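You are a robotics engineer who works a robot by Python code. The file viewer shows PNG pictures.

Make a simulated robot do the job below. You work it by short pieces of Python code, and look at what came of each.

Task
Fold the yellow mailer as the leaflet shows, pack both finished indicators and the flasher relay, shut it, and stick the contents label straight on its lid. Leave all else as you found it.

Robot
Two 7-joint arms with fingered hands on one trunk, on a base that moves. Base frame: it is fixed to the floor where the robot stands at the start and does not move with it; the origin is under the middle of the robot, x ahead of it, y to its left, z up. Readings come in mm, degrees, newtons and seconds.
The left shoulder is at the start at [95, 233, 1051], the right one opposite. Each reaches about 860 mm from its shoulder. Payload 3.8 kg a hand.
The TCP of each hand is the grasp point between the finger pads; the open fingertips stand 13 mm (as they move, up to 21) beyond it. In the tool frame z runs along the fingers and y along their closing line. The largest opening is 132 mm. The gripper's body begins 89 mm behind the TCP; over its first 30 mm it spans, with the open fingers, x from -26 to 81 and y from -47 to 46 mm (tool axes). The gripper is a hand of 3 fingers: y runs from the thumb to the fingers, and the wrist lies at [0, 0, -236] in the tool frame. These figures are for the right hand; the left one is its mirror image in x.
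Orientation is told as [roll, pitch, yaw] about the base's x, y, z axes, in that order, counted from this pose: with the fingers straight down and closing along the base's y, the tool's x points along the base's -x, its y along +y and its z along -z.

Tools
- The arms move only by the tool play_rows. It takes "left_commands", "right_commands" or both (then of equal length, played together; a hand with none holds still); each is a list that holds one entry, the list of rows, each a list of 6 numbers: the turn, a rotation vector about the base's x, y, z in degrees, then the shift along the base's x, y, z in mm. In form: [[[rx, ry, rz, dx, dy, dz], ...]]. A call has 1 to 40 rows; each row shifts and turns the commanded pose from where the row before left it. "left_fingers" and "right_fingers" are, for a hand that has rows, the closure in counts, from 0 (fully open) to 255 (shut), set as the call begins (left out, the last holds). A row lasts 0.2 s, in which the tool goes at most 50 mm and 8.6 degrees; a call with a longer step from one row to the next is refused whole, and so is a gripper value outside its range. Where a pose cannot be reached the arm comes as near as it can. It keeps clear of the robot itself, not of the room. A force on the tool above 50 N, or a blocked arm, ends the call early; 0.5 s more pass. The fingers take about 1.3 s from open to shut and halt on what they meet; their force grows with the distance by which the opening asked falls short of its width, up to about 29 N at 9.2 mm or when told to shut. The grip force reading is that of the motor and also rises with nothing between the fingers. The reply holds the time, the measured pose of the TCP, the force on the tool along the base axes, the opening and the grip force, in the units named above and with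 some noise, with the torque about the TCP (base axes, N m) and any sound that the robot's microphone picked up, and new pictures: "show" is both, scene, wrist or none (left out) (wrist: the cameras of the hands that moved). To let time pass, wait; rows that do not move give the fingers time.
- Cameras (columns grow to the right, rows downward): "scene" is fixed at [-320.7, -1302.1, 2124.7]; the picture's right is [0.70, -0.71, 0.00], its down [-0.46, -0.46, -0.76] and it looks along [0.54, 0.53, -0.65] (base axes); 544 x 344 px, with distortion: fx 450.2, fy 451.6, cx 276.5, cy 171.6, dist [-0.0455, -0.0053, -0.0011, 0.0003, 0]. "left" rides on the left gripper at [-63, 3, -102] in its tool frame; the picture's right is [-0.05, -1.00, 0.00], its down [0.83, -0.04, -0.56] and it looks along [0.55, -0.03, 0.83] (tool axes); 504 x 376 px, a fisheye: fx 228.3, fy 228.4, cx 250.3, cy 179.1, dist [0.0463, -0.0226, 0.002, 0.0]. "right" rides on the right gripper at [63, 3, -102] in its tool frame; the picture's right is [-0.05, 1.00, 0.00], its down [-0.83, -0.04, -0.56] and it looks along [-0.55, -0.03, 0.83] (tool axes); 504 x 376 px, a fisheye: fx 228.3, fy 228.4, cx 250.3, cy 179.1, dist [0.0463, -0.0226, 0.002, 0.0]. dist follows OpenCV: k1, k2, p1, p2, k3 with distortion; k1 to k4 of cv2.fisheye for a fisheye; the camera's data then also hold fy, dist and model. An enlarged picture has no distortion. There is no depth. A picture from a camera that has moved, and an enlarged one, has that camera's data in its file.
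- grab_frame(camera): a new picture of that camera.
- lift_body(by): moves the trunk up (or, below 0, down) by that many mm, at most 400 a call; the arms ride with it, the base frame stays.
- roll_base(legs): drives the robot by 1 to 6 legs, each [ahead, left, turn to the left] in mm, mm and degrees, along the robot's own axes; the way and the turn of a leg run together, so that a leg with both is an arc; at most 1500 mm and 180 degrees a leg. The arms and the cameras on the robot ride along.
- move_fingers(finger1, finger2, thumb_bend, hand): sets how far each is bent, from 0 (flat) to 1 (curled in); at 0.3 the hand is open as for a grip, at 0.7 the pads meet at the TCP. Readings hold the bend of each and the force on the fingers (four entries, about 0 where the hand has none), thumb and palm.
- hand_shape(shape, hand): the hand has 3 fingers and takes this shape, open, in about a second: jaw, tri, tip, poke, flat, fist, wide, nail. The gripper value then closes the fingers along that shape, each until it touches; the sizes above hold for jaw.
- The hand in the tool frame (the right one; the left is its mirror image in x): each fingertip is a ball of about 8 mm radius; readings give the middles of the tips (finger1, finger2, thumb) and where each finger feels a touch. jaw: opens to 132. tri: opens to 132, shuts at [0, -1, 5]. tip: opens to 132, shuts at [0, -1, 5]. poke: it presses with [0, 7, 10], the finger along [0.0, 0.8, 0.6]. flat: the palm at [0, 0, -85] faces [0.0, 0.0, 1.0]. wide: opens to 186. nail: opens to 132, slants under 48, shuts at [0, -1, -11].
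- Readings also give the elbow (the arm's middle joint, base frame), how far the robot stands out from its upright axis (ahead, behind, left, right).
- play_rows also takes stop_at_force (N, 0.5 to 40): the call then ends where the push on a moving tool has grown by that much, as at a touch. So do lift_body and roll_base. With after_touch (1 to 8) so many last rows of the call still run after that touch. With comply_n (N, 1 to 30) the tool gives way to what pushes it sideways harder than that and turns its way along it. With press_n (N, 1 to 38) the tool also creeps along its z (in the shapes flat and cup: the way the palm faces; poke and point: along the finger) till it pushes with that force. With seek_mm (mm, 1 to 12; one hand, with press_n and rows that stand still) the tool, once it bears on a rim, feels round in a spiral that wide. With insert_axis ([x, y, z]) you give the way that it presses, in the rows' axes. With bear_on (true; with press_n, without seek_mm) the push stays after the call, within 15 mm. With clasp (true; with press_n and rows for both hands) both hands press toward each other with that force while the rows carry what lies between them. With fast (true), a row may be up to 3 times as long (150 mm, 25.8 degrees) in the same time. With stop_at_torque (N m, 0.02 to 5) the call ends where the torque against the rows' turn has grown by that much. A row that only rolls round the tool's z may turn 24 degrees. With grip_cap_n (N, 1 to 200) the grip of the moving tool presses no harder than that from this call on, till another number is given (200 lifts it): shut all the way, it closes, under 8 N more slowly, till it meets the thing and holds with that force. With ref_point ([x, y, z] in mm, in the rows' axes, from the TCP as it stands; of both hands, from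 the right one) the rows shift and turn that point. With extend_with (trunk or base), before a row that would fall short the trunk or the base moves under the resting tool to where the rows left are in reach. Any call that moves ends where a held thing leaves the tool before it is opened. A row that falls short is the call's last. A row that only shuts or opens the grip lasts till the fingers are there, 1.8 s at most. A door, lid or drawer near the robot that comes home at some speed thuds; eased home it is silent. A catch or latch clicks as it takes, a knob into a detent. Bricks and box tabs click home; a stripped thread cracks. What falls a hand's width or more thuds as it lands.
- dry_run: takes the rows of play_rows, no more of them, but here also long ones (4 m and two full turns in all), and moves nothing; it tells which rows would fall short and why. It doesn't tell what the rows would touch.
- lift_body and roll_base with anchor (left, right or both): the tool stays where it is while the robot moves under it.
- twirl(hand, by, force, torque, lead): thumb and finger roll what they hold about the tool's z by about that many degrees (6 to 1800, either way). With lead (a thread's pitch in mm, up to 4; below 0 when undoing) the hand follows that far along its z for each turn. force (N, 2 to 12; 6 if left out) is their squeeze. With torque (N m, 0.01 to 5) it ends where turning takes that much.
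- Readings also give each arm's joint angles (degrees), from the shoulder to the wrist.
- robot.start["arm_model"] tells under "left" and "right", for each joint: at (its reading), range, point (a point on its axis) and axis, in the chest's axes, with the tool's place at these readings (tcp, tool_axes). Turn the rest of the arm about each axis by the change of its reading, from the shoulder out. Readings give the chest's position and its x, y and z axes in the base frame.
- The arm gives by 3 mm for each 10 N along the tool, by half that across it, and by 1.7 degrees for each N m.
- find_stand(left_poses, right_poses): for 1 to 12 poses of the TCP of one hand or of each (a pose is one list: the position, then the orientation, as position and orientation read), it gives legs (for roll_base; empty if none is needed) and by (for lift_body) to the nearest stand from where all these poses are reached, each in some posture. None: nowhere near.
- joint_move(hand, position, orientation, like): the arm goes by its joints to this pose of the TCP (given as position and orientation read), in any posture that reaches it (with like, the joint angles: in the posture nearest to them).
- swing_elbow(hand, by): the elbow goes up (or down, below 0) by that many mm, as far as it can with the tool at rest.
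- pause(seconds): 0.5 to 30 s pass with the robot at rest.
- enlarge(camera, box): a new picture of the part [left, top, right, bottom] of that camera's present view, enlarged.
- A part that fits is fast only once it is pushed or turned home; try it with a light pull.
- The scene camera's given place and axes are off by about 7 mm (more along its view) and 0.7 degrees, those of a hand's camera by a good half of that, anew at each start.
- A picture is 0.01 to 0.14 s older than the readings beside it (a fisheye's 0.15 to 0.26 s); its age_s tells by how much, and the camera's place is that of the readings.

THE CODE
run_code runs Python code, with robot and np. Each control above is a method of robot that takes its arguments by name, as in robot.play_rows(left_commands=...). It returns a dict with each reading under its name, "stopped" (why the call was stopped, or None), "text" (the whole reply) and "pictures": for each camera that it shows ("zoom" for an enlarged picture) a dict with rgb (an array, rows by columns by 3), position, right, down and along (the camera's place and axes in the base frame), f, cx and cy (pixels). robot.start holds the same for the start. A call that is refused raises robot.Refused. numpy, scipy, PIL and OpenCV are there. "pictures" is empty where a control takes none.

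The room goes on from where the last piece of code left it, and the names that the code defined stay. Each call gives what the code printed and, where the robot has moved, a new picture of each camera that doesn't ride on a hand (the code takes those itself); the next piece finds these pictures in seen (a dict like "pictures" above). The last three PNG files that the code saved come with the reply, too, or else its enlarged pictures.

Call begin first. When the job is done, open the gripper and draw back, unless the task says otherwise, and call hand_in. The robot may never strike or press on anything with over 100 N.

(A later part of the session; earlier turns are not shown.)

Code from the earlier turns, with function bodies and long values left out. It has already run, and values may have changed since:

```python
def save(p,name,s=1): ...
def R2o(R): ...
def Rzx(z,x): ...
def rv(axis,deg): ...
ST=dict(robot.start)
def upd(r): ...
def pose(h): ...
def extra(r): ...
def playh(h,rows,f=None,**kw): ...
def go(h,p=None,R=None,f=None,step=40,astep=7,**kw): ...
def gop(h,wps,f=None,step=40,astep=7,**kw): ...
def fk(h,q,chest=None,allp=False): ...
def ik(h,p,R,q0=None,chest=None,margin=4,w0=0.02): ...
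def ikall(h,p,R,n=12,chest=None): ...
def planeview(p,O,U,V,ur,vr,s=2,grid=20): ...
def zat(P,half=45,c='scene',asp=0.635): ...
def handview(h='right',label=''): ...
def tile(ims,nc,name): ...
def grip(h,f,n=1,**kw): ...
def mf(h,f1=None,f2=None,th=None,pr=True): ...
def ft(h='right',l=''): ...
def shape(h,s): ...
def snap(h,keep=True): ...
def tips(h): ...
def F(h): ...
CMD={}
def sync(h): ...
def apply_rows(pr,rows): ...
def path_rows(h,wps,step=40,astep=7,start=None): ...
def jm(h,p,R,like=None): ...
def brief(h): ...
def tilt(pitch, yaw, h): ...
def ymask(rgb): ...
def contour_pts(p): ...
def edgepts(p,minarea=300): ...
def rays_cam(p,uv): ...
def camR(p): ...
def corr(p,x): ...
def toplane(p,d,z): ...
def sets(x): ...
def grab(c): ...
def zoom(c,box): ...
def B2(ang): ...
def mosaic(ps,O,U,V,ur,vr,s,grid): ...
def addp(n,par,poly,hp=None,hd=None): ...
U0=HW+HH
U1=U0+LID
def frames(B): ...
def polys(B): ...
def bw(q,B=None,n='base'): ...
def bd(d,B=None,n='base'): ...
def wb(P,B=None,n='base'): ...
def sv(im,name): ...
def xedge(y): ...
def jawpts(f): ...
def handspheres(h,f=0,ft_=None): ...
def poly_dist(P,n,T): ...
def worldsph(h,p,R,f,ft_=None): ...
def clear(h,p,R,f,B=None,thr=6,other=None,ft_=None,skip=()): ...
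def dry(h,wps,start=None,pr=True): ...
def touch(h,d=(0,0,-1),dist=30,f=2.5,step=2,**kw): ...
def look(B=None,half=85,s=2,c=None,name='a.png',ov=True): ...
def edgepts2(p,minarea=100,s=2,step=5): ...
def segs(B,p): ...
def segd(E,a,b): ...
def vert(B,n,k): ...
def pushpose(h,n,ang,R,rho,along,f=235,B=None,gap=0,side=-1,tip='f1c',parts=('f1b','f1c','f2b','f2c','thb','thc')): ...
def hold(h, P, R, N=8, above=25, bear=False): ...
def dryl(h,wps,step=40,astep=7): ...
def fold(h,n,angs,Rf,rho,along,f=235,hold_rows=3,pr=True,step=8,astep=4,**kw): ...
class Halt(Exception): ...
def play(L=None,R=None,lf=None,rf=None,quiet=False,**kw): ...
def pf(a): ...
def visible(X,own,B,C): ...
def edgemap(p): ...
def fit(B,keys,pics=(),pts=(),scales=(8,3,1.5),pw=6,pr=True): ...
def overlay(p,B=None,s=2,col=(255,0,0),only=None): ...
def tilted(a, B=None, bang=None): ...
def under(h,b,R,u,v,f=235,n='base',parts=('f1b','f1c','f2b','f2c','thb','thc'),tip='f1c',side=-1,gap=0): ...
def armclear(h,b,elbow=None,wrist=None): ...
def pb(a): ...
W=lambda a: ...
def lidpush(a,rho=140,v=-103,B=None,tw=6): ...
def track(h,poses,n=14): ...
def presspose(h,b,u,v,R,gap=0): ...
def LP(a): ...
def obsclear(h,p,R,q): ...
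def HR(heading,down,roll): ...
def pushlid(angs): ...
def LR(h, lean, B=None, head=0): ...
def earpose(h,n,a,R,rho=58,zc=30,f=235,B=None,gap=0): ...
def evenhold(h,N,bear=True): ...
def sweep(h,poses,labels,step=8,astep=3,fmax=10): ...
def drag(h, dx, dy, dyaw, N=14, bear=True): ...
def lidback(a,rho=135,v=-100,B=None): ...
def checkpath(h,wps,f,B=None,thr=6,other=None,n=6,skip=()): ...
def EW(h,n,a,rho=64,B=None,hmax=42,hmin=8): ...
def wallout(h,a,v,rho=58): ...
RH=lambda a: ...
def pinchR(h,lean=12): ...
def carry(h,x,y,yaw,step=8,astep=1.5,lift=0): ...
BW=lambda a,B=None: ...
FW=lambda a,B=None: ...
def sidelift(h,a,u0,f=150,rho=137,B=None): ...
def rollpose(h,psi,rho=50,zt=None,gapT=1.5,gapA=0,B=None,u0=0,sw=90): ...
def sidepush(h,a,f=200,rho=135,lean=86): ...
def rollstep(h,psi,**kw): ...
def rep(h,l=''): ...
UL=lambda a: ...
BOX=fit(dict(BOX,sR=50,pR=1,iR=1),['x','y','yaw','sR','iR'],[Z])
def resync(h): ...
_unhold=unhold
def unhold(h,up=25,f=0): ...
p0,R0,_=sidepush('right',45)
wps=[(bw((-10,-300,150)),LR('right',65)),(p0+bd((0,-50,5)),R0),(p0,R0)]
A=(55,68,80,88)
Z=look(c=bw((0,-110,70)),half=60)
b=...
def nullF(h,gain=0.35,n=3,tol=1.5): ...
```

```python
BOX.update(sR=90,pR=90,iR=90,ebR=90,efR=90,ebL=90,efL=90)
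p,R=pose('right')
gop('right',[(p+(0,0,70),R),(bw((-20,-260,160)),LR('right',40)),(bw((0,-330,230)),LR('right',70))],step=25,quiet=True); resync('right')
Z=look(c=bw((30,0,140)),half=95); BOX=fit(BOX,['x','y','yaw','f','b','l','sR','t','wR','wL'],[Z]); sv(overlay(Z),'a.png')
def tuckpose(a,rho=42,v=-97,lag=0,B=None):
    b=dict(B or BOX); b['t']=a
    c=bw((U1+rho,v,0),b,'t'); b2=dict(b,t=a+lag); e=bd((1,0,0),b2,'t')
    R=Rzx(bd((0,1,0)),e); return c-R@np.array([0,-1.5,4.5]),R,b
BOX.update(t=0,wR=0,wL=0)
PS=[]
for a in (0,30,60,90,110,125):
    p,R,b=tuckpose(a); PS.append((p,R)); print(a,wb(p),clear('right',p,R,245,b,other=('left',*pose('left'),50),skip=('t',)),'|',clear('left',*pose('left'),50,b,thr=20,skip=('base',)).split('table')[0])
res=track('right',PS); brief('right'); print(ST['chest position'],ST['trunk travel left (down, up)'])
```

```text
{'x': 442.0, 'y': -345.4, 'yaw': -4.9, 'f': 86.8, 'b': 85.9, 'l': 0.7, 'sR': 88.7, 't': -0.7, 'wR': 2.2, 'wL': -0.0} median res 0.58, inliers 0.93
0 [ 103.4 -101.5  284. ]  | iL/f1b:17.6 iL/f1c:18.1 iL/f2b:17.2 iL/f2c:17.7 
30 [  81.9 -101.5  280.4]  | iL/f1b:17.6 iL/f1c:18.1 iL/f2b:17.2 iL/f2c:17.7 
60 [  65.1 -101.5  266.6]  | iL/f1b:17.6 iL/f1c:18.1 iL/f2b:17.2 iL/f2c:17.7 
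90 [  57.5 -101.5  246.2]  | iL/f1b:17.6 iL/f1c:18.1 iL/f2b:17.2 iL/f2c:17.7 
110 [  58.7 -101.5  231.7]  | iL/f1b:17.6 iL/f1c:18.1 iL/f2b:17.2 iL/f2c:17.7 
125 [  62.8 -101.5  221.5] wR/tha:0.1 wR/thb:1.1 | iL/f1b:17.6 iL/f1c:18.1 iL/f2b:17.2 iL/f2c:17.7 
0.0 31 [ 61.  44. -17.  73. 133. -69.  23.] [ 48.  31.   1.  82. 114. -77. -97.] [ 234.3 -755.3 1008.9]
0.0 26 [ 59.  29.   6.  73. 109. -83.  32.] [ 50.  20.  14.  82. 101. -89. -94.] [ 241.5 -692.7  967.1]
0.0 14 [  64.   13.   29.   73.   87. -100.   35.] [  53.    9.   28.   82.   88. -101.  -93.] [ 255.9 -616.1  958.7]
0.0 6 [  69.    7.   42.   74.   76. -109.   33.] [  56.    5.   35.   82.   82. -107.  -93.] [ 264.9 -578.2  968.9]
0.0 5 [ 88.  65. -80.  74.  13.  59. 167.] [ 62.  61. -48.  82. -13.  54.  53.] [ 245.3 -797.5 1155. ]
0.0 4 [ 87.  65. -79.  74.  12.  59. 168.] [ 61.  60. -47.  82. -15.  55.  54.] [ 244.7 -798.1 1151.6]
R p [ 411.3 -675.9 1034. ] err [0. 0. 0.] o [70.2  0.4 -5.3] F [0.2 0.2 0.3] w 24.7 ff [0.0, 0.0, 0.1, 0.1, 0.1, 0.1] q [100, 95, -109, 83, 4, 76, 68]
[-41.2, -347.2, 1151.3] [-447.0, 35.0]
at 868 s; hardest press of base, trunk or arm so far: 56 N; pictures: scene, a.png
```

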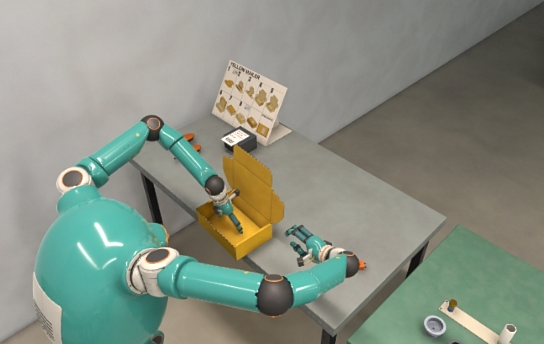

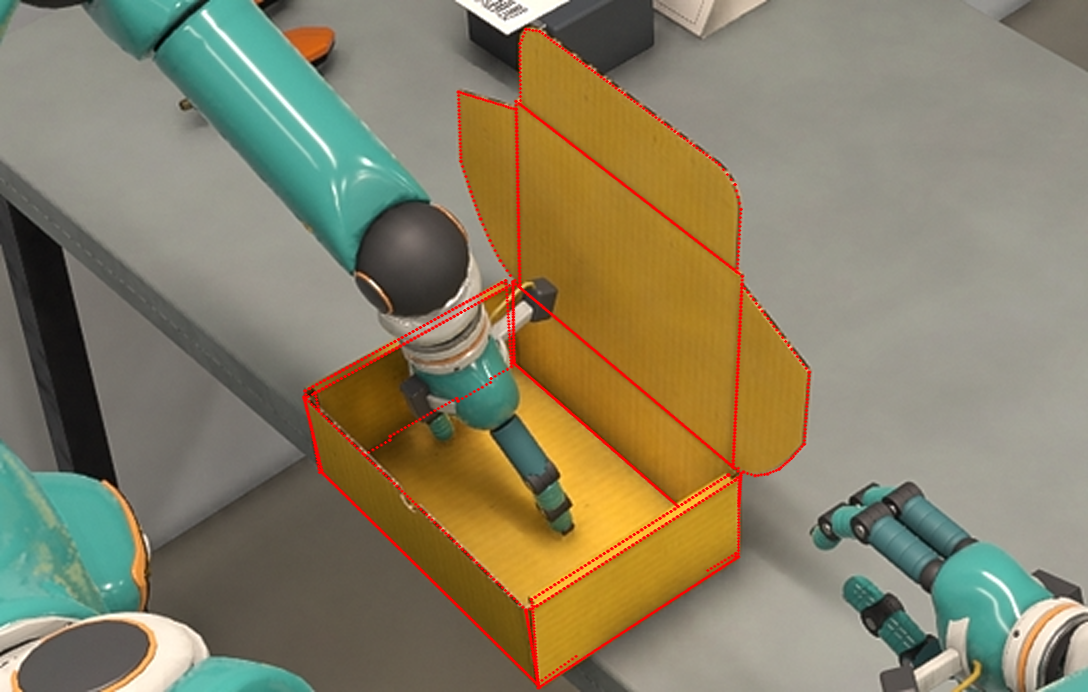

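```python
p=grab('scene'); save(p,'scene.png',2)
```

```text
at 868 s; hardest press of base, trunk or arm so far: 56 N; pictures: scene.png
```

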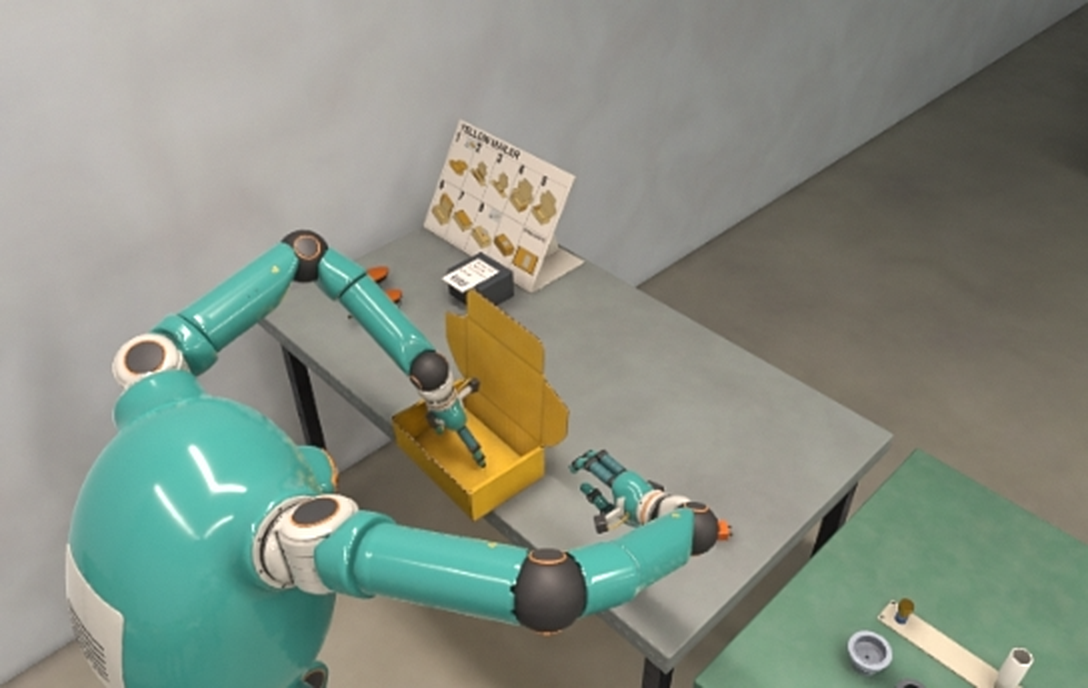

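```python
z=zoom('scene',[206,88,284,146]); save(z,'a.png',2)
print(z['rgb'].shape)
```

```text
(346, 544, 3)
at 868 s; hardest press of base, trunk or arm so far: 56 N; pictures: a.png
```

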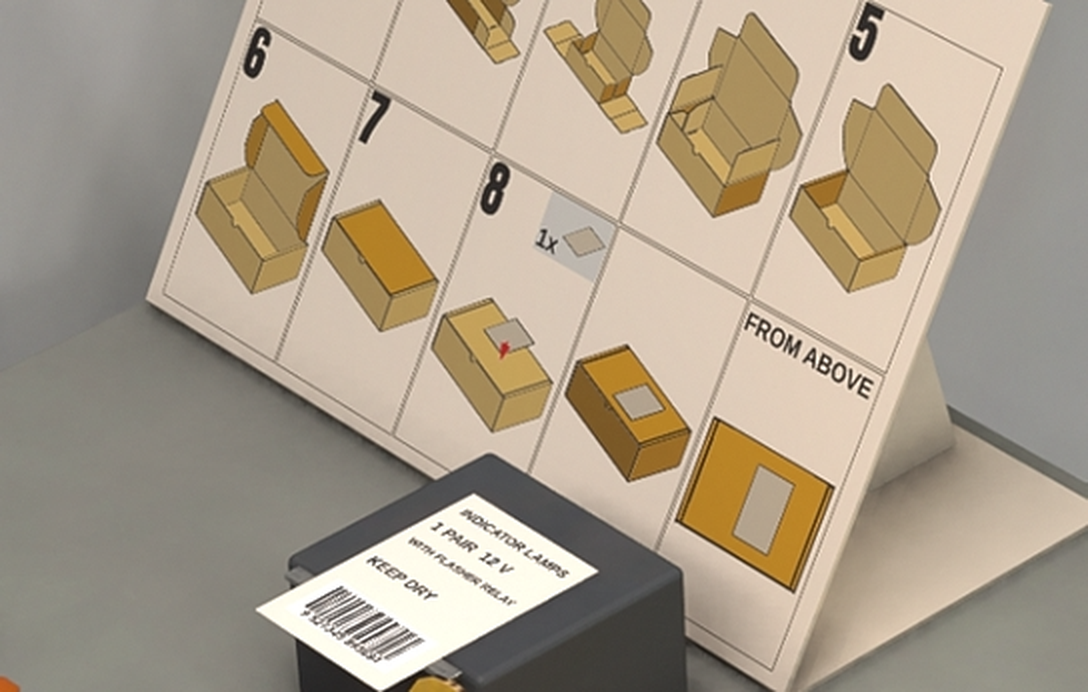

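```python
B=dict(BOX)
z=look(BOX,half=70,c=bw((60,0,130)))
p0,R0,_=tuckpose(0)
vdir=bd((0,1,0))
pre=p0-vdir*90
print(pre,R2o(R0))
poses=[(pre,R0)]+[tuckpose(a)[:2] for a in (0,30,60,90,110,124)]
res=track('right',poses)
print(pose('left'),F('left'),ST['left_finger forces'],ST['left_elbow'])
oth=('left',*pose('left'),50)
for a in (0,30,60,90,110,124):
    p,R,b=tuckpose(a); print(a,p,clear('right',p,R,250,b,thr=10,other=oth,skip=('t',)),armclear('left',b), clear('left',*pose('left'),50,b,thr=15,skip=('base',)))
```

```text
[ 528.6 -545.1 1086. ] [-90.   86.6 175.1]
0.0 19 [ 59.  33.  17.  67. 110. -96.  30.] [ 50.  17.  18.  82.  98. -92. -92.] [ 236.7 -718.1  977.3]
0.0 17 [ 60.  30.  21.  67. 105. -98.  31.] [ 51.  15.  20.  82.  96. -94. -92.] [ 240.8 -706.3  974.6]
0.0 16 [ 60.  29.  22.  67. 105. -99.  31.] [ 51.  15.  21.  82.  95. -94. -92.] [ 241.8 -703.5  974.1]
0.0 4 [ 85.  71. -80.  68.  13.  72. 168.] [ 62.  61. -48.  83. -14.  54.  54.] [ 220.9 -822.6 1157.2]
0.0 4 [ 86.  71. -81.  68.  13.  72. 168.] [ 62.  61. -49.  83. -13.  54.  54.] [ 221.2 -822.3 1158.4]
0.0 4 [  65.   20.   39.   67.   88. -111.   33.] [  54.    7.   31.   82.   86. -103.  -92.] [ 261.  -653.5  975.6]
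(array([ 452.5, -312.7,  819.2]), array([[-1. ,  0.1,  0.2],
       [ 0.1,  1. ,  0. ],
       [-0.2,  0. , -1. ]])) [ 0.9 -1.4 21.6] [0.1, 15.0, 0.1, 0.1, 6.3, 0.1] [320.6, -78.2, 1219.3]
0 [ 536.3 -455.4 1086. ]  (99, 'l') table/f1c:10.4 table/f2c:4.6 table/thc:5.1
30 [ 514.9 -453.6 1082.4]  (82, 't') table/f1c:10.4 table/f2c:4.6 table/thc:5.1
60 [ 498.2 -452.2 1068.6]  (47, 't') table/f1c:10.4 table/f2c:4.6 table/thc:5.1
90 [ 490.7 -451.5 1048.2]  (28, 't') table/f1c:10.4 table/f2c:4.6 table/thc:5.1
110 [ 491.8 -451.6 1033.7]  (34, 't') table/f1c:10.4 table/f2c:4.6 table/thc:5.1
124 [ 495.6 -451.9 1024.1] wR/palm:8 wR/tha:2 wR/thb:3 (47, 't') table/f1c:10.4 table/f2c:4.6 table/thc:5.1
at 868 s; hardest press of base, trunk or arm so far: 56 N; pictures: a.png
```

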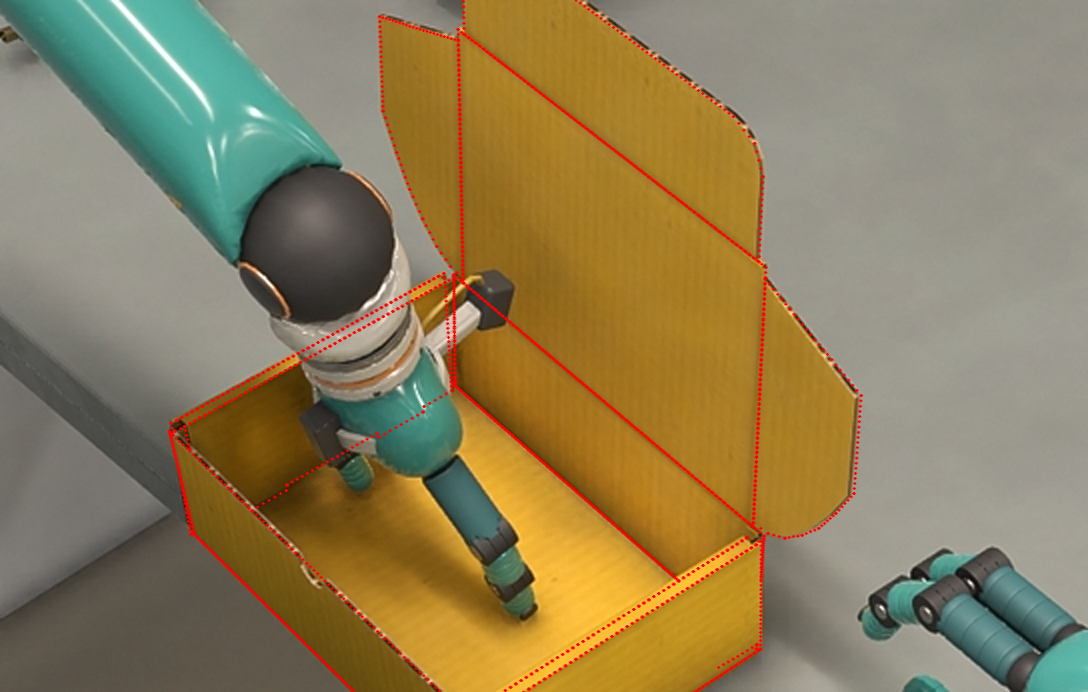

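```python
pre2=p0-vdir*200+np.array([-30,0,40])
qB,e,a=ik('right',pre2,R0,q0=[61,44,-17,73,133,-69,23]); print(np.round(qB),e,a)
q0=np.array(ST['right_joint angles'])
def simjm(h,q1,f=205,n=10,other=None):
    q0=np.array(ST[h+'_joint angles'],float)
    for t in np.linspace(0,1,n+1):
        q=q0+(q1-q0)*t; p,R,pts,_=fk(h,q,allp=True)
        print(round(t,1),p,'wrist',p-236*R[:,2],'elbow',pts[3],clear(h,p,R,f,thr=40,other=other))
simjm('right',qB,other=oth)
```

```text
[ 55.  60.  -5.  62. 145. -92.  21.] 0.002962360447868402 0.000842637062186495
0.0 [ 410.9 -675.4 1033.1] wrist [ 391.7 -896.6 1113.1] elbow [ 117.9 -877.6 1231.8] 
0.1 [ 515.4 -661.1 1089. ] wrist [ 419.7 -873.3 1128.1] elbow [ 136.  -871.9 1222.9] 
0.2 [ 600.  -675.7 1142.8] wrist [ 442.7 -851.7 1141. ] elbow [ 152.1 -866.2 1211.2] 
0.3 [ 661.5 -711.5 1173.7] wrist [ 460.8 -833.7 1151.8] elbow [ 166.1 -860.6 1197.1] 
0.4 [ 699.5 -750.7 1170.4] wrist [ 474.4 -820.9 1160.2] elbow [ 177.6 -855.2 1180.7] 
0.5 [ 714.2 -773.1 1136.4] wrist [ 483.8 -814.5 1166. ] elbow [ 186.4 -850.2 1162.4] 
0.6 [ 706.2 -765.4 1090. ] wrist [ 489.2 -815.4 1168.4] elbow [ 192.4 -845.6 1142.5] 
0.7 [ 676.7 -729.6 1055.5] wrist [ 490.9 -823.8 1166.4] elbow [ 195.4 -841.5 1121.2] 
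0.8 [ 628.2 -682.9 1051.4] wrist [ 488.4 -839.5 1159.3] elbow [ 195.2 -837.8 1098.8] 
0.9 [ 564.5 -651.1 1080.3] wrist [ 481.4 -862.  1146.1] elbow [ 191.8 -834.3 1075.6] 
1.0 [ 489.2 -654.7 1126. ] wrist [ 469.  -889.8 1126. ] elbow [ 185.1 -831.1 1051.9]
at 868 s; hardest press of base, trunk or arm so far: 56 N; pictures: none, as the robot has not moved
```

```python
jm('right',pre2,R0,like=qB)
print(ST['right_joint angles'],pose('left'),F('left'))
go('right',p0-vdir*70,R0,f=170)
pr=snap('right',False)
sv(overlay(pr,BOX,2),'b.png')
print(ST['right_joint angles'],ST['right_elbow'],F('left'),ST['chest position'])
```

```text
R p [ 489.5 -656.4 1125.9] err [78.2 19.5 91.9] o [-92.8  86.8 172.1] F [0.2 0.2 0.3] w 24.7 ff [0.0, 0.1, 0.0, 0.0, 0.0, 0.1] q [103, 81, -113, 63, 29, 90, 162]
[103.2, 80.7, -112.6, 62.8, 28.8, 90.1, 161.7] (array([ 453.1, -313.4,  817.5]), array([[-1. ,  0.1,  0.2],
       [ 0.1,  1. , -0. ],
       [-0.2,  0. , -1. ]])) [ 0.9 -1.4 21.6]
R p [ 529.5 -524.8 1086. ] err [-0.8  0.4 -0. ] o [-89.4  86.6 175.7] F [ 0.5 -0.2 -0.2] w 42.3 ff [0.0, 0.0, 0.1, 0.0, 0.1, 0.1] q [103, 69, -110, 70, 33, 73, 156]
[102.8, 69.2, -110.5, 69.7, 32.6, 73.2, 155.7] [238.1, -798.6, 1206.5] [ 0.9 -2.1 20.2] [-41.4, -347.4, 1151.7]
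at 872 s; hardest press of base, trunk or arm so far: 56 N; pictures: scene, b.png
```

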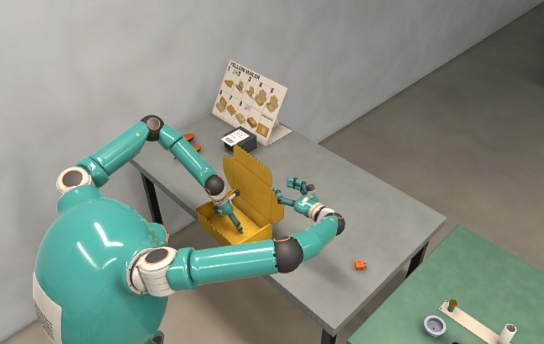

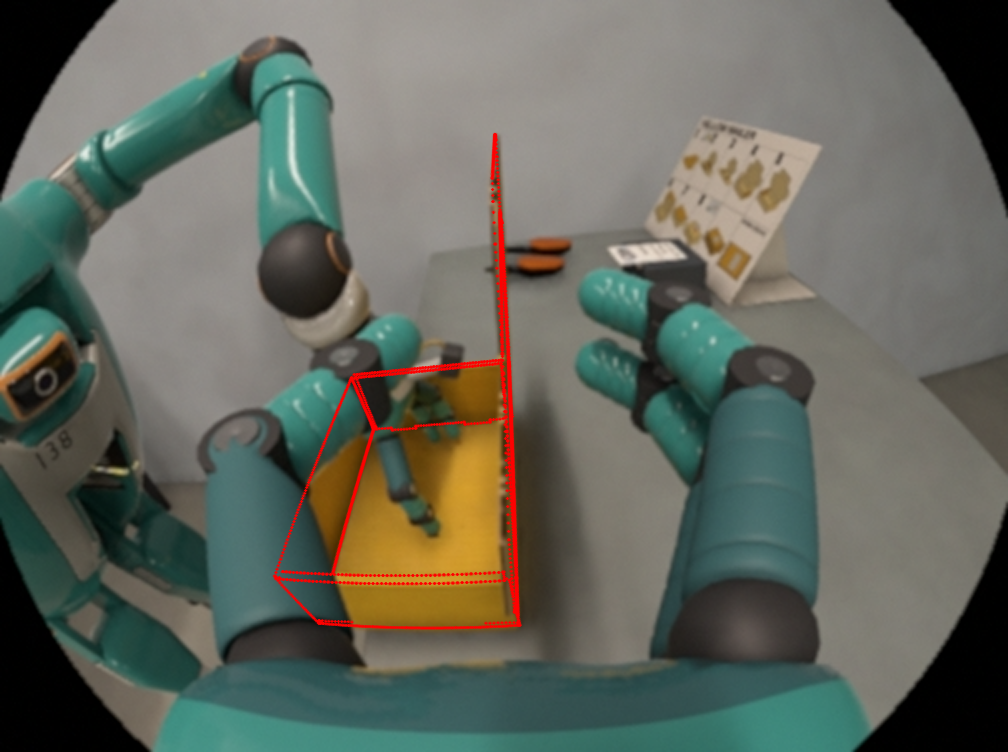

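```python
ok=dry('right',[tuckpose(a)[:2] for a in (0,30,60,90,110,124)])
if ok:
    go('right',p0,R0,step=15)
    grip('right',255,n=2,grip_cap_n=200)
    angs=[10,20,30,45]
    sweep('right',[tuckpose(a)[:2] for a in angs],angs,fmax=14)
    BOX['t']=45
    pr=snap('right',False); sv(overlay(pr,BOX,2),'b.png')
    z=look(BOX,half=70,c=bw((60,0,170)))
```

```text
every row is in reach
R p [ 535.3 -456.1 1086.9] err [-1.  -0.7  0.9] o [-88.7  86.5 176.3] F [-1.2 -0.1  0.6] w 42.3 ff [0.1, 0.1, 0.0, 0.0, 0.1, 0.0] q [104, 64, -109, 74, 35, 64, 154]
R p [ 534.8 -454.9 1086.5] err [-1.5  0.5  0.5] o [-88.6  86.5 176.3] F [-0.2  0.6  0.1] w 0.0 ff [13.6, 13.3, 0.0, 0.1, 27.1, 0.0] q [104, 64, -109, 74, 35, 64, 154]
10 F [-0.1  2.8 -0.1] [16.1, 12.3, 0.0, 0.0, 29.0, 0.0] other [ 453.1 -313.2  817.5] [ 0.7 -2.5 20.9]
20 F [-0.5  1.3  0.3] [18.4, 10.5, 0.1, 0.0, 29.4, 0.0] other [ 453.  -313.2  817.8] [ 0.6 -1.3 21.8]
30 F [-0.8  2.   5.5] [19.3, 9.5, 0.0, 0.0, 28.9, 0.0] other [ 453.1 -312.9  817.6] [ 1.1 -1.4 20.8]
45 F [-1.6  1.5  7.9] [19.5, 10.7, 0.0, 0.0, 27.9, 0.0] other [ 452.9 -313.1  817.9] [ 1.3 -2.4 21.3]
at 883 s; hardest press of base, trunk or arm so far: 56 N; pictures: scene, b.png, a.png
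```

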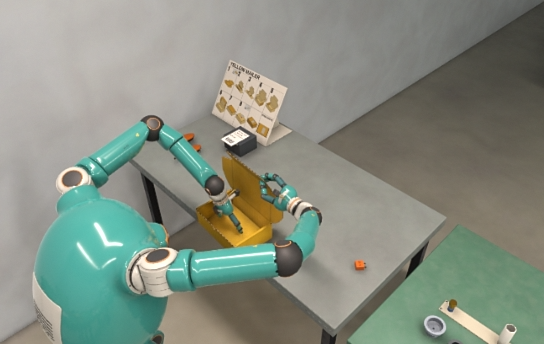

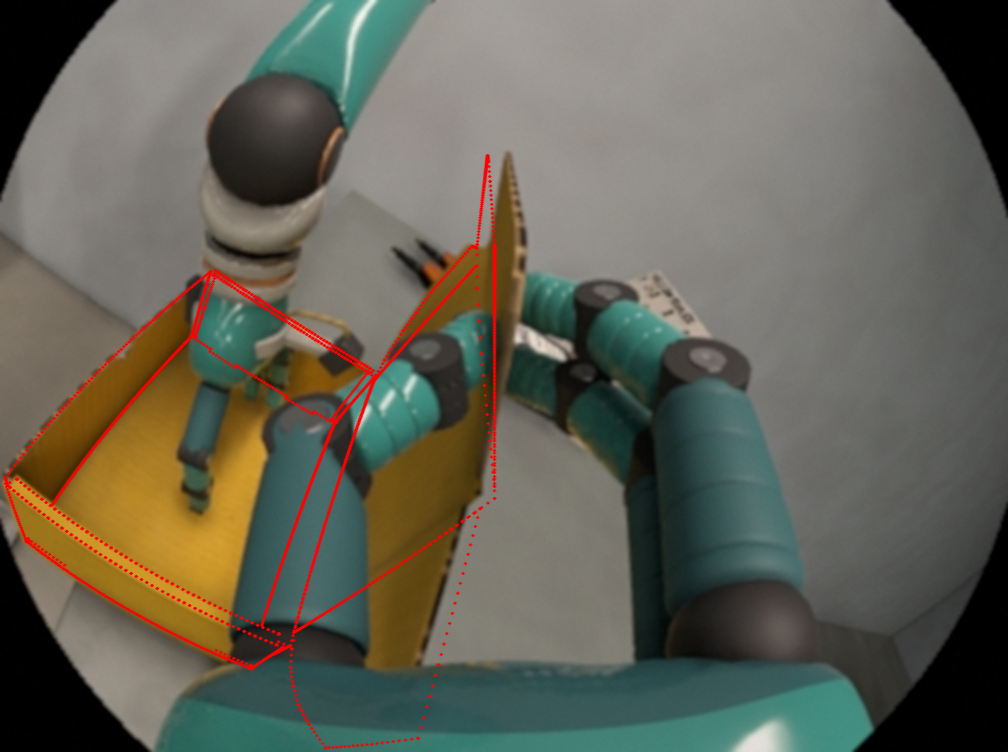

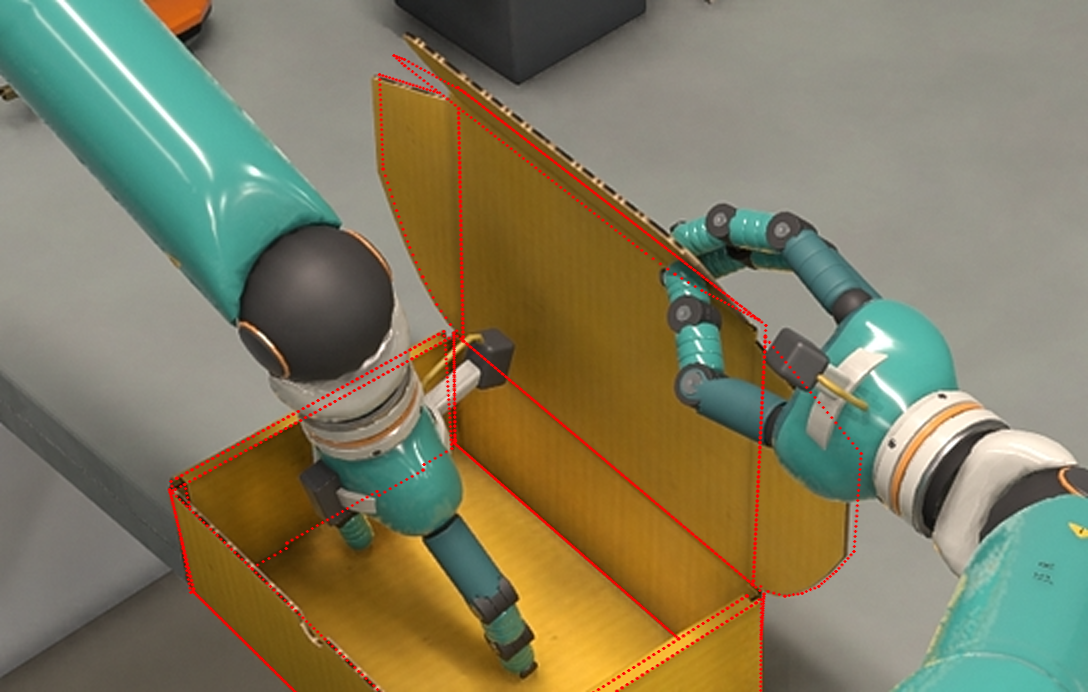

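```python
angs=[55,65,75,85,95,105]
sweep('right',[tuckpose(a)[:2] for a in angs],angs,fmax=16)
BOX['t']=100
pr=snap('right',False); z=zat(bw((60,0,170)),70)
BOX=fit(BOX,['l','t'],[z,pr])
sv(overlay(pr,BOX,2),'b.png'); sv(overlay(z,BOX,2),'a.png')
```

```text
55 F [-0.8  0.9  6.9] [18.6, 11.5, 0.1, 0.0, 26.9, 0.1] other [ 453.  -312.9  817.6] [ 1.5 -2.1 20. ]
65 F [-1.1  1.2  6.3] [17.4, 12.6, 0.0, 0.1, 25.7, 0.0] other [ 453.1 -312.9  817.6] [ 0.3 -1.5 20.5]
75 F [-1.4  0.7  4.8] [17.0, 12.6, 0.2, 0.0, 25.8, 0.0] other [ 453.  -313.3  817.9] [-0.1 -1.  21.1]
85 F [-1.2  1.9  4. ] [16.9, 12.1, 0.0, 0.1, 25.5, 0.0] other [ 453.1 -313.   817.6] [-0.4 -1.2 20.3]
95 F [-0.9  1.9  4. ] [16.3, 12.6, 0.0, 0.0, 25.9, 0.0] other [ 453.4 -313.3  817.7] [-0.1 -0.9 21.1]
105 F [-1.   2.4  3.1] [16.2, 12.5, 0.0, 0.0, 25.1, 0.0] other [ 453.3 -313.6  818.1] [-0.8 -1.9 21.5]
{'l': 0.3, 't': 98.3} median res 0.81, inliers 0.84
at 891 s; hardest press of base, trunk or arm so far: 56 N; pictures: scene, b.png, a.png
```

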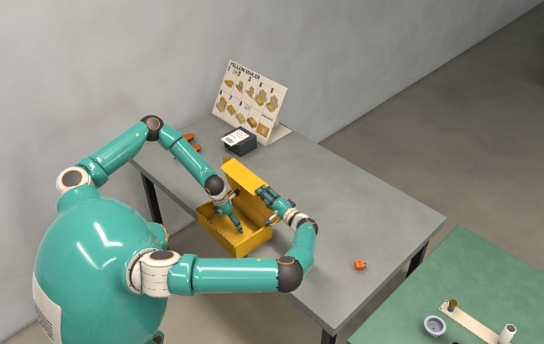

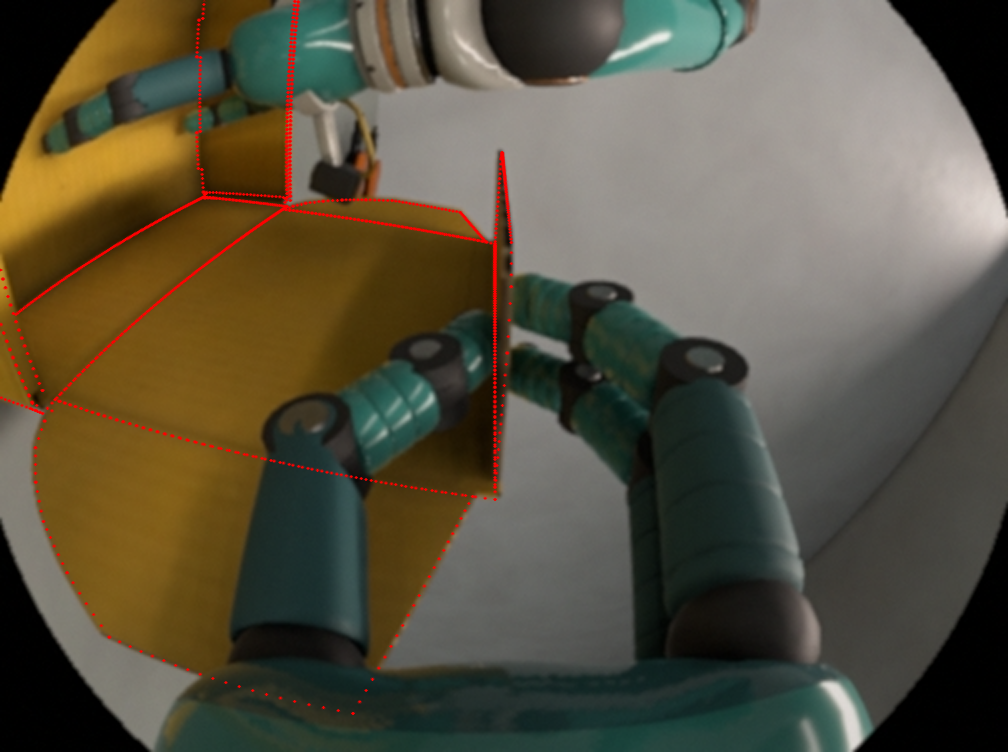

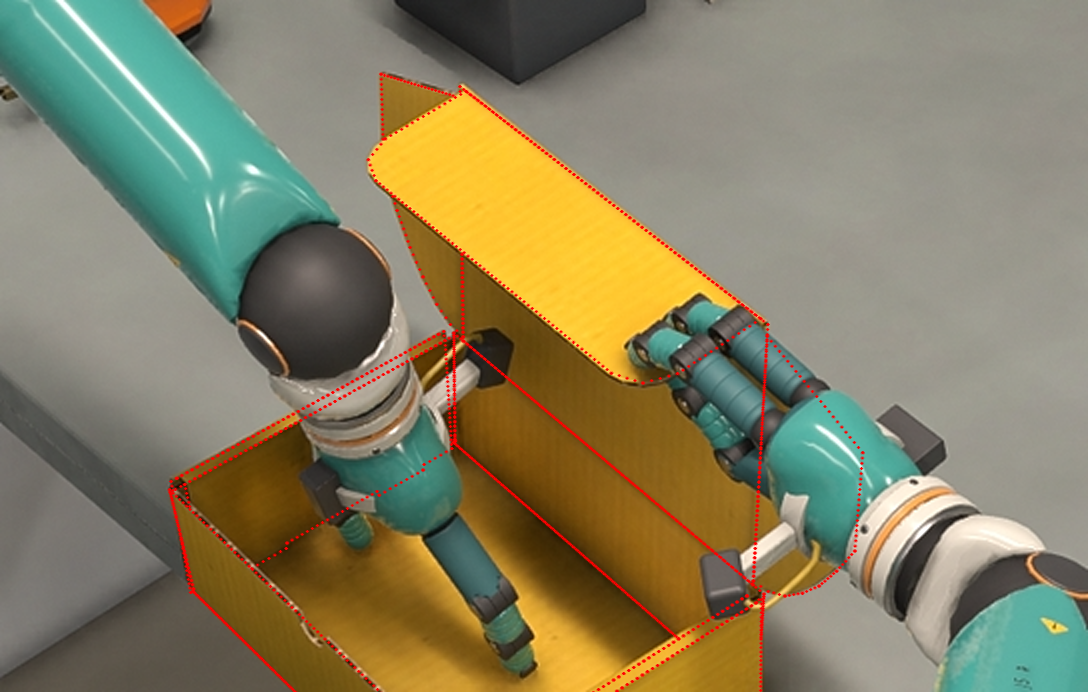

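```python
angs=[114,100,85,75]
sweep('right',[tuckpose(a)[:2] for a in angs],angs,fmax=16)
grip('right',185,n=2)
p,R=CMD['right']
go('right',p-vdir*75,R,step=15)
resync('right')
BOX['t']=72
pr=snap('right',False); z=zat(bw((60,0,170)),70)
BOX=fit(BOX,['l','t','wL','wR'],[z,pr])
sv(overlay(pr,BOX,2),'b.png'); sv(overlay(z,BOX,2),'a.png')
```

```text
114 F [-1.1  1.4  3.2] [16.1, 12.8, 0.1, 0.0, 25.4, 0.1] other [ 453.4 -313.3  817.8] [ 0.1 -0.8 21.1]
100 F [-0.2  3.2  1.2] [15.7, 11.9, 0.1, 0.1, 26.6, 0.1] other [ 453.4 -313.4  818. ] [-0.7 -1.7 20.9]
85 F [-0.1  3.2  0.4] [14.6, 12.9, 0.1, 0.0, 26.9, 0.1] other [ 453.4 -313.6  818.1] [-0.7 -2.1 21.5]
75 F [-0.3  1.   0.3] [14.4, 13.0, 0.1, 0.0, 27.8, 0.0] other [ 453.5 -313.5  817.6] [-0.3 -1.3 20.8]
R p [ 494.9 -450.9 1058.4] err [ 0.5  0.9 -0.7] o [90.2 18.8 -4.7] F [-0.   0.2  0.1] w 36.4 ff [0.0, 0.1, 0.0, 0.1, 0.1, 0.0] q [93, 70, -95, 85, 26, 56, 79]
R p [ 487.2 -527.6 1058. ] err [-0.8 -1.1 -1.1] o [90.2 18.8 -4.7] F [-0.1  0.   0.2] w 36.4 ff [0.0, 0.0, 0.0, 0.1, 0.0, 0.0] q [90, 76, -95, 81, 23, 67, 81]
{'l': -1.0, 't': 74.2, 'wL': 1.3, 'wR': 3.0} median res 0.80, inliers 0.77
at 902 s; hardest press of base, trunk or arm so far: 56 N; pictures: scene, b.png, a.png
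```

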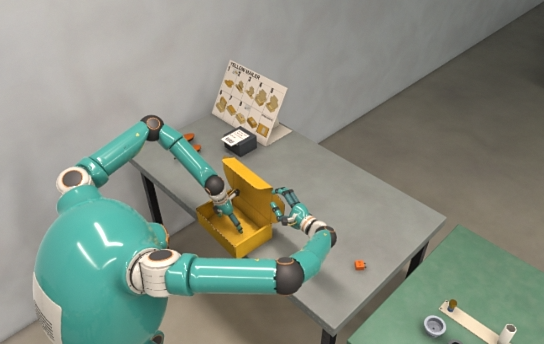

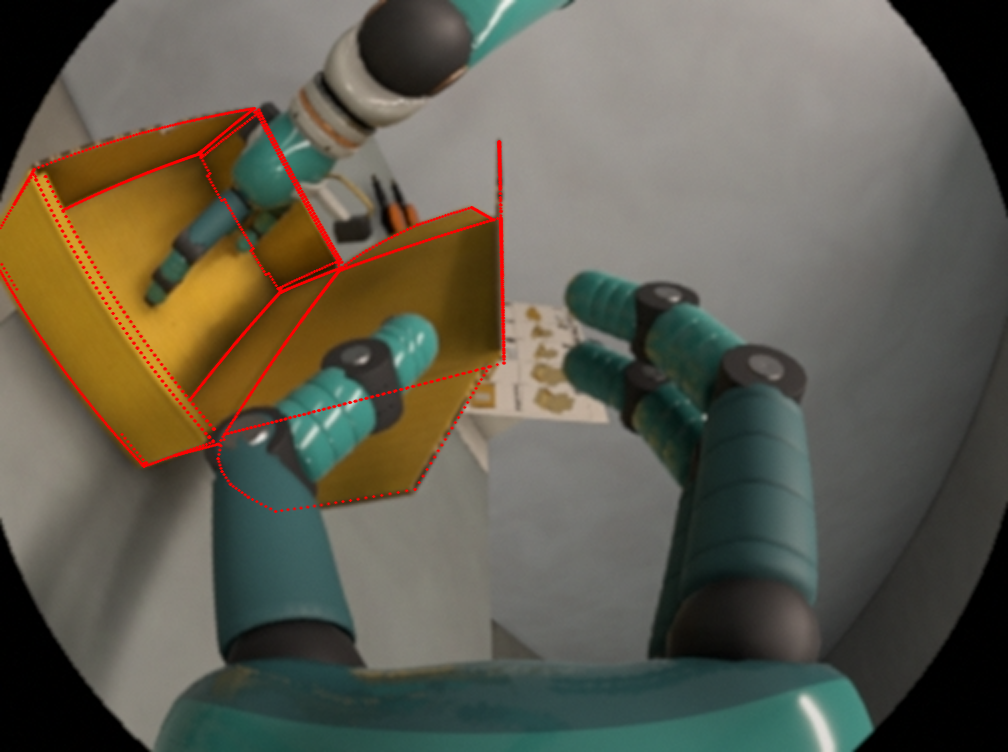

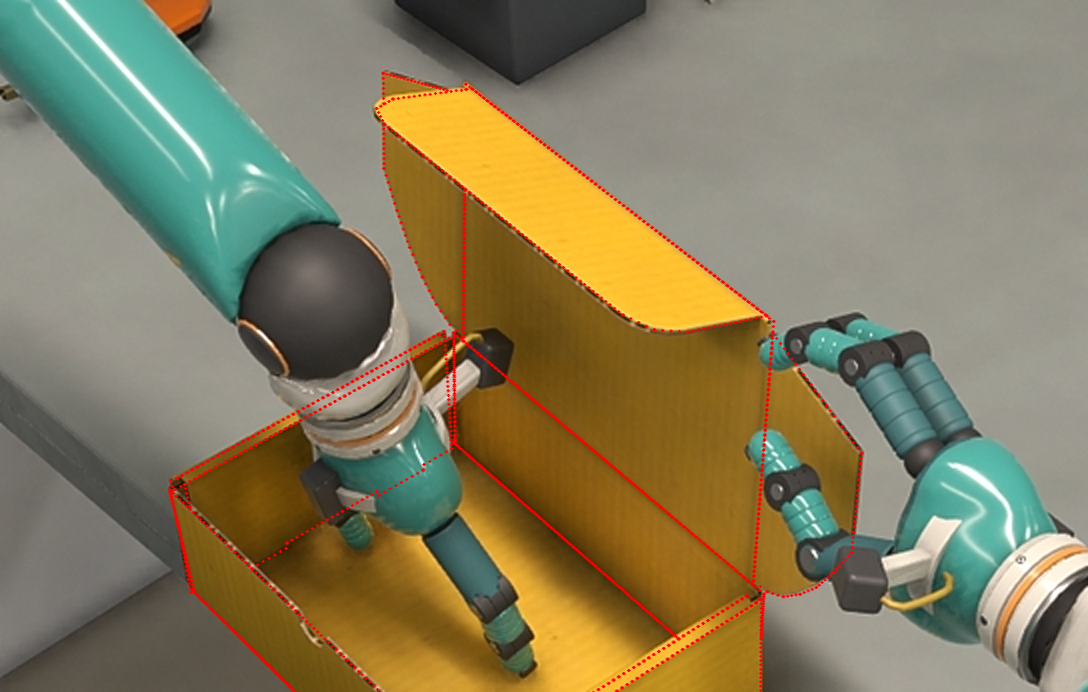

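```python
def wingpose(h,a,rho=48,s=72,lean=70,B=None,gap=0,l=None):
    n='wR' if h=='right' else 'wL'
    b=dict(B or BOX)
    if l is not None: b['l']=l
    R=LR(h,lean,head=np.interp(a,[0,60,125],[10,5,-12]))
    # choose the place so that the contact is at rho
    best=None
    tip='f1c' if a<85 else ('tcp' if a<97 else 'f2c')
    p,b=pushpose(h,n,a,R,rho,U0+s,f=240,B=b,gap=gap,tip=tip)
    return p,R,b
def wingpose(h,a,rho=48,s=72,lean=70,B=None,gap=0,l=None):
    n='wR' if h=='right' else 'wL'
    b=dict(B or BOX)
    if l is not None: b['l']=l
    R=LR(h,lean,head=np.interp(a,[0,60,125],[10,5,-12]))
    p1,b1=pushpose(h,n,a,R,rho,U0+s,f=240,B=b,gap=gap,tip='f1c')
    p2,b1=pushpose(h,n,a,R,rho,U0+s,f=240,B=b,gap=gap,tip='f2c')
    w=np.clip((a-65)/50,0,1)
    return p1*(1-w)+p2*w,R,b1
oth=('left',*pose('left'),50)
for a in (0,20,40,60,80,100,115,128):
    p,R,b=wingpose('right',a); print(a,p,clear('right',p,R,240,b,thr=6,other=oth),'|',clear('left',*pose('left'),50,b,thr=15,skip=('base',)))
pa,Ra,_=wingpose('right',0,gap=15)
wps=[(CMD['right'][0]-vdir*70+(0,0,10),CMD['right'][1]),(pa-vdir*70+(0,0,30),Ra),(pa,Ra)]
checkpath('right',wps,240,thr=12,other=oth)
dry('right',wps+[wingpose('right',a)[:2] for a in (0,40,80,128)])
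```

```text
0 [ 546.4 -525.2  943.2] wR/f1a:4.9 wR/f1b:0 wR/f1c:0.5 | table/f1c:9.2 table/f2c:3.4 table/thc:4.1
20 [ 527.9 -524.2  944.8] wR/f1b:0 wR/f1c:0 | table/f1c:9.2 table/f2c:3.4 table/thc:4.1
40 [ 512.3 -517.6  946.2] wR/f1b:1.4 wR/f1c:0 | table/f1c:9.2 table/f2c:3.4 table/thc:4.1
60 [ 500.  -506.1  947.4] wR/f1b:2.6 wR/f1c:-0 | table/f1c:9.2 table/f2c:3.4 table/thc:4.1
80 [ 484.9 -491.2  948.2] wR/f1b:2.2 wR/f1c:-1.3 wR/f2c:3 | table/f1c:9.2 table/f2c:3.4 table/thc:4.1
100 [ 472.9 -473.5  948.4] wR/f1c:1.9 wR/f2b:4.2 wR/f2c:0 | table/f1c:9.2 table/f2c:3.4 table/thc:4.1
115 [ 468.3 -458.3  948.3] wR/f2b:4.4 wR/f2c:0 | table/f1c:9.2 table/f2c:3.4 table/thc:4.1
128 [ 473.  -447.7  948. ] wR/f2b:4.5 wR/f2c:0 | table/f1c:9.2 table/f2c:3.4 table/thc:4.1
right hand would fall short: row 2 (row 2: the arm is stretched; short by 6.0 mm and 2.0 degrees; another posture of the arm reaches the last pose; with extend_with the robot looks for a place from which the rows are in reach)
at 902 s; hardest press of base, trunk or arm so far: 56 N; pictures: scene
```

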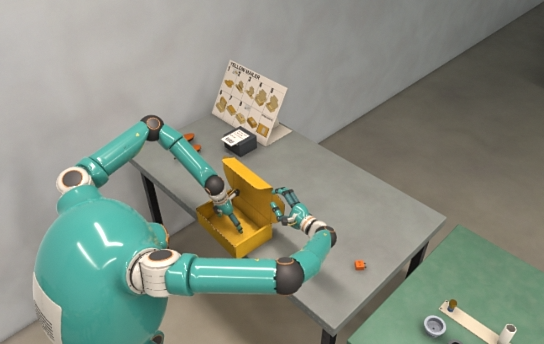

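```python
def wingpose(h,a,rho=48,s=72,lean=66,B=None,gap=0,l=None):
    n='wR' if h=='right' else 'wL'
    b=dict(B or BOX)
    if l is not None: b['l']=l
    R=LR(h,lean,head=np.interp(a,[0,60,125],[5,3,-12]))
    p1,b1=pushpose(h,n,a,R,rho,U0+s,f=240,B=b,gap=gap,tip='f1c')
    p2,b1=pushpose(h,n,a,R,rho,U0+s,f=240,B=b,gap=gap,tip='f2c')
    w=np.clip((a-65)/50,0,1)
    return p1*(1-w)+p2*w,R,b1
pa,Ra,_=wingpose('right',0,gap=10)
wps=[(CMD['right'][0]-vdir*65+(0,0,10),CMD['right'][1]),(pa-vdir*55+(0,0,35),Ra),(pa,Ra)]
checkpath('right',wps,240,thr=9,other=oth)
if dry('right',wps+[wingpose('right',a)[:2] for a in (0,40,80,128)]):
    gop('right',wps[:1],f=240)
    gop('right',wps[1:],step=25)
    angs=[8,16,24,32,45,60]
    sweep('right',[wingpose('right',a)[:2] for a in angs],angs,fmax=10)
    BOX['wR']=55
    z=zat(bw((60,0,150)),70); pr=snap('right',False)
    BOX=fit(BOX,['l','wR'],[z,pr])
    sv(overlay(pr,BOX,2),'b.png'); sv(overlay(z,BOX,2),'a.png')
```

```text
every row is in reach
R p [ 479.8 -591.  1068.1] err [-1.9  1.1  0.4] o [90.2 18.8 -4.7] F [ 0.9 -0.4  0.3] w 11.3 ff [0.1, 0.0, 0.0, 0.1, 0.0, 0.1] q [91, 80, -98, 75, 23, 77, 82]
R p [ 556.7 -527.   944.2] err [0.3 0.7 1.4] o [66.1  0.   0. ] F [0.1 0.4 0. ] w 9.1 ff [0.0, 0.1, 0.1, 0.0, 0.0, 0.1] q [93, 56, -100, 48, 2, 75, 72]
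8 F [0.5 0.2 0.1] [0.4, 0.0, 0.0, 0.0, 0.1, 0.1] other [ 453.4 -313.5  817.9] [-1.1 -1.1 21.6]
16 F [ 0.9 -0.1 -0.1] [0.8, 0.0, 0.1, 0.1, 0.1, 0.0] other [ 453.4 -312.8  818.1] [ 0.3 -0.8 20. ]
24 F [ 1.4 -0.8 -0.5] [1.0, 0.1, 0.0, 0.1, 0.1, 0.0] other [ 453.4 -313.   817.8] [ 0.4 -2.  19.3]
32 F [ 1.3 -1.  -0.5] [1.5, 0.0, 0.1, 0.1, 0.0, 0.0] other [ 453.4 -313.6  817.9] [-0.5 -1.3 20.8]
45 F [ 2.2 -1.  -0.5] [2.6, 0.0, 0.0, 0.0, 0.0, 0.1] other [ 453.2 -313.3  818. ] [ 0.1 -1.4 19.8]
60 F [ 3.2 -4.3  0.6] [5.0, 0.0, 0.0, 0.0, 0.0, 0.0] other [ 453.2 -313.4  817.6] [-0.1 -0.9 19.5]
{'l': -1.9, 'wR': 59.5} median res 3.02, inliers 0.48
at 911 s; hardest press of base, trunk or arm so far: 56 N; pictures: scene, b.png, a.png
```

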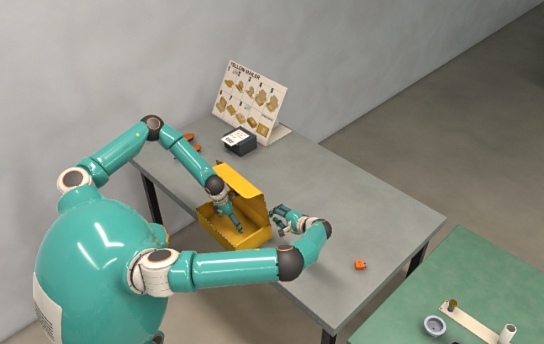

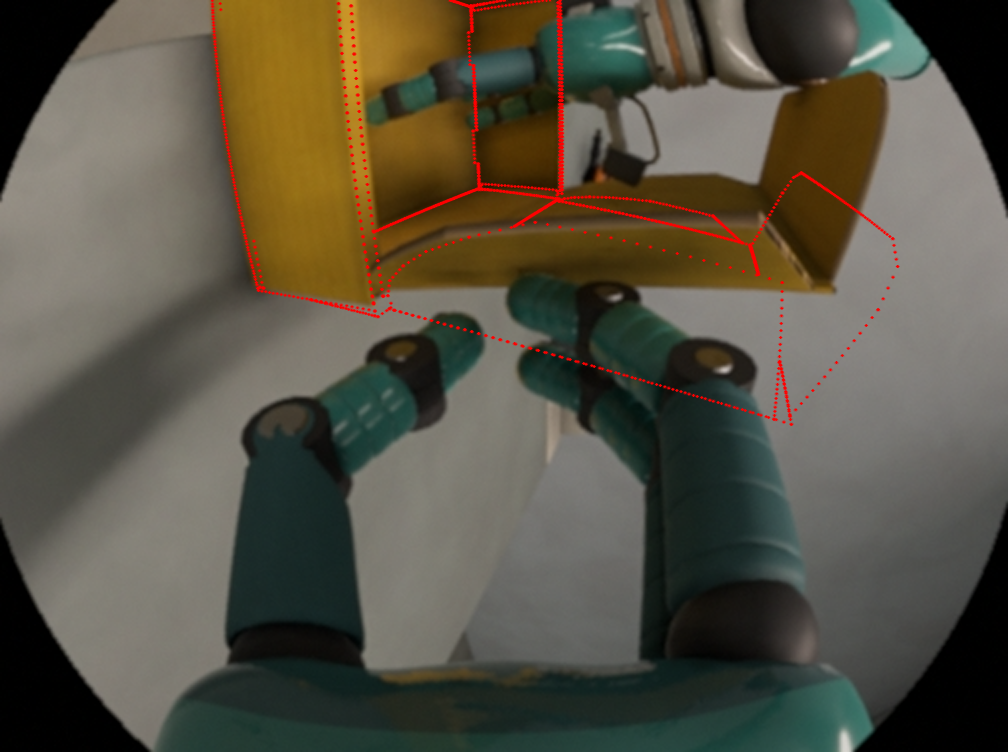

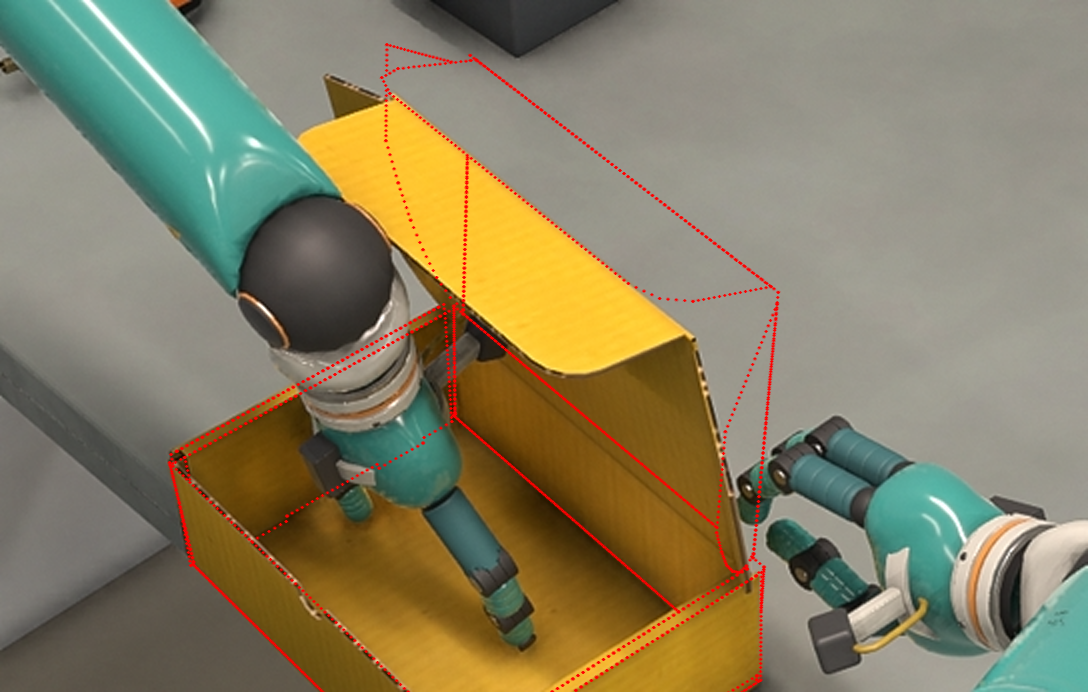

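```python
BOX.update(b=89.5,l=14,wR=42)
BOX=fit(BOX,['b','l','wR','t'],[z,pr])
sv(overlay(pr,BOX,2),'b.png'); sv(overlay(z,BOX,2),'a.png')
print(armclear('left',BOX),clear('left',*pose('left'),50,BOX,thr=15,skip=('base',)))
T=frames(BOX)['wR']
print([(T[0].T@(t-T[1])).round(1) for t in tips('right')])
Tb=frames(BOX)['base']; print([(Tb[0].T@(q-Tb[1])).round(1) for q in polys(BOX)['wR']])
```

```text
{'b': 90.9, 'l': 7.5, 'wR': 32.3, 't': 73.3} median res 1.08, inliers 0.81
(-13, 't') l/cam:5.8 t/wrist:-9.8 table/f1c:8.7 table/f2c:2.9 table/thc:4.1
[array([ 239.3, -152.7,   -7.2]), array([ 238.2, -137. ,  -26.6]), array([ 218. , -155.8,  -19.9])]
[array([  82.4, -117.5,   80.2]), array([  76.3, -126.8,   80.8]), array([  69.1, -136.9,   85.8]), array([  61.2, -147.1,   95.7]), array([  53.4, -156.4,  107.7]), array([  45. , -165.7,  124.6]), array([  36.1, -175. ,  144.6]), array([  27.1, -175. ,  204.9]), array([  59.5, -117.5,  234. ])]
at 911 s; hardest press of base, trunk or arm so far: 56 N; pictures: b.png, a.png
```

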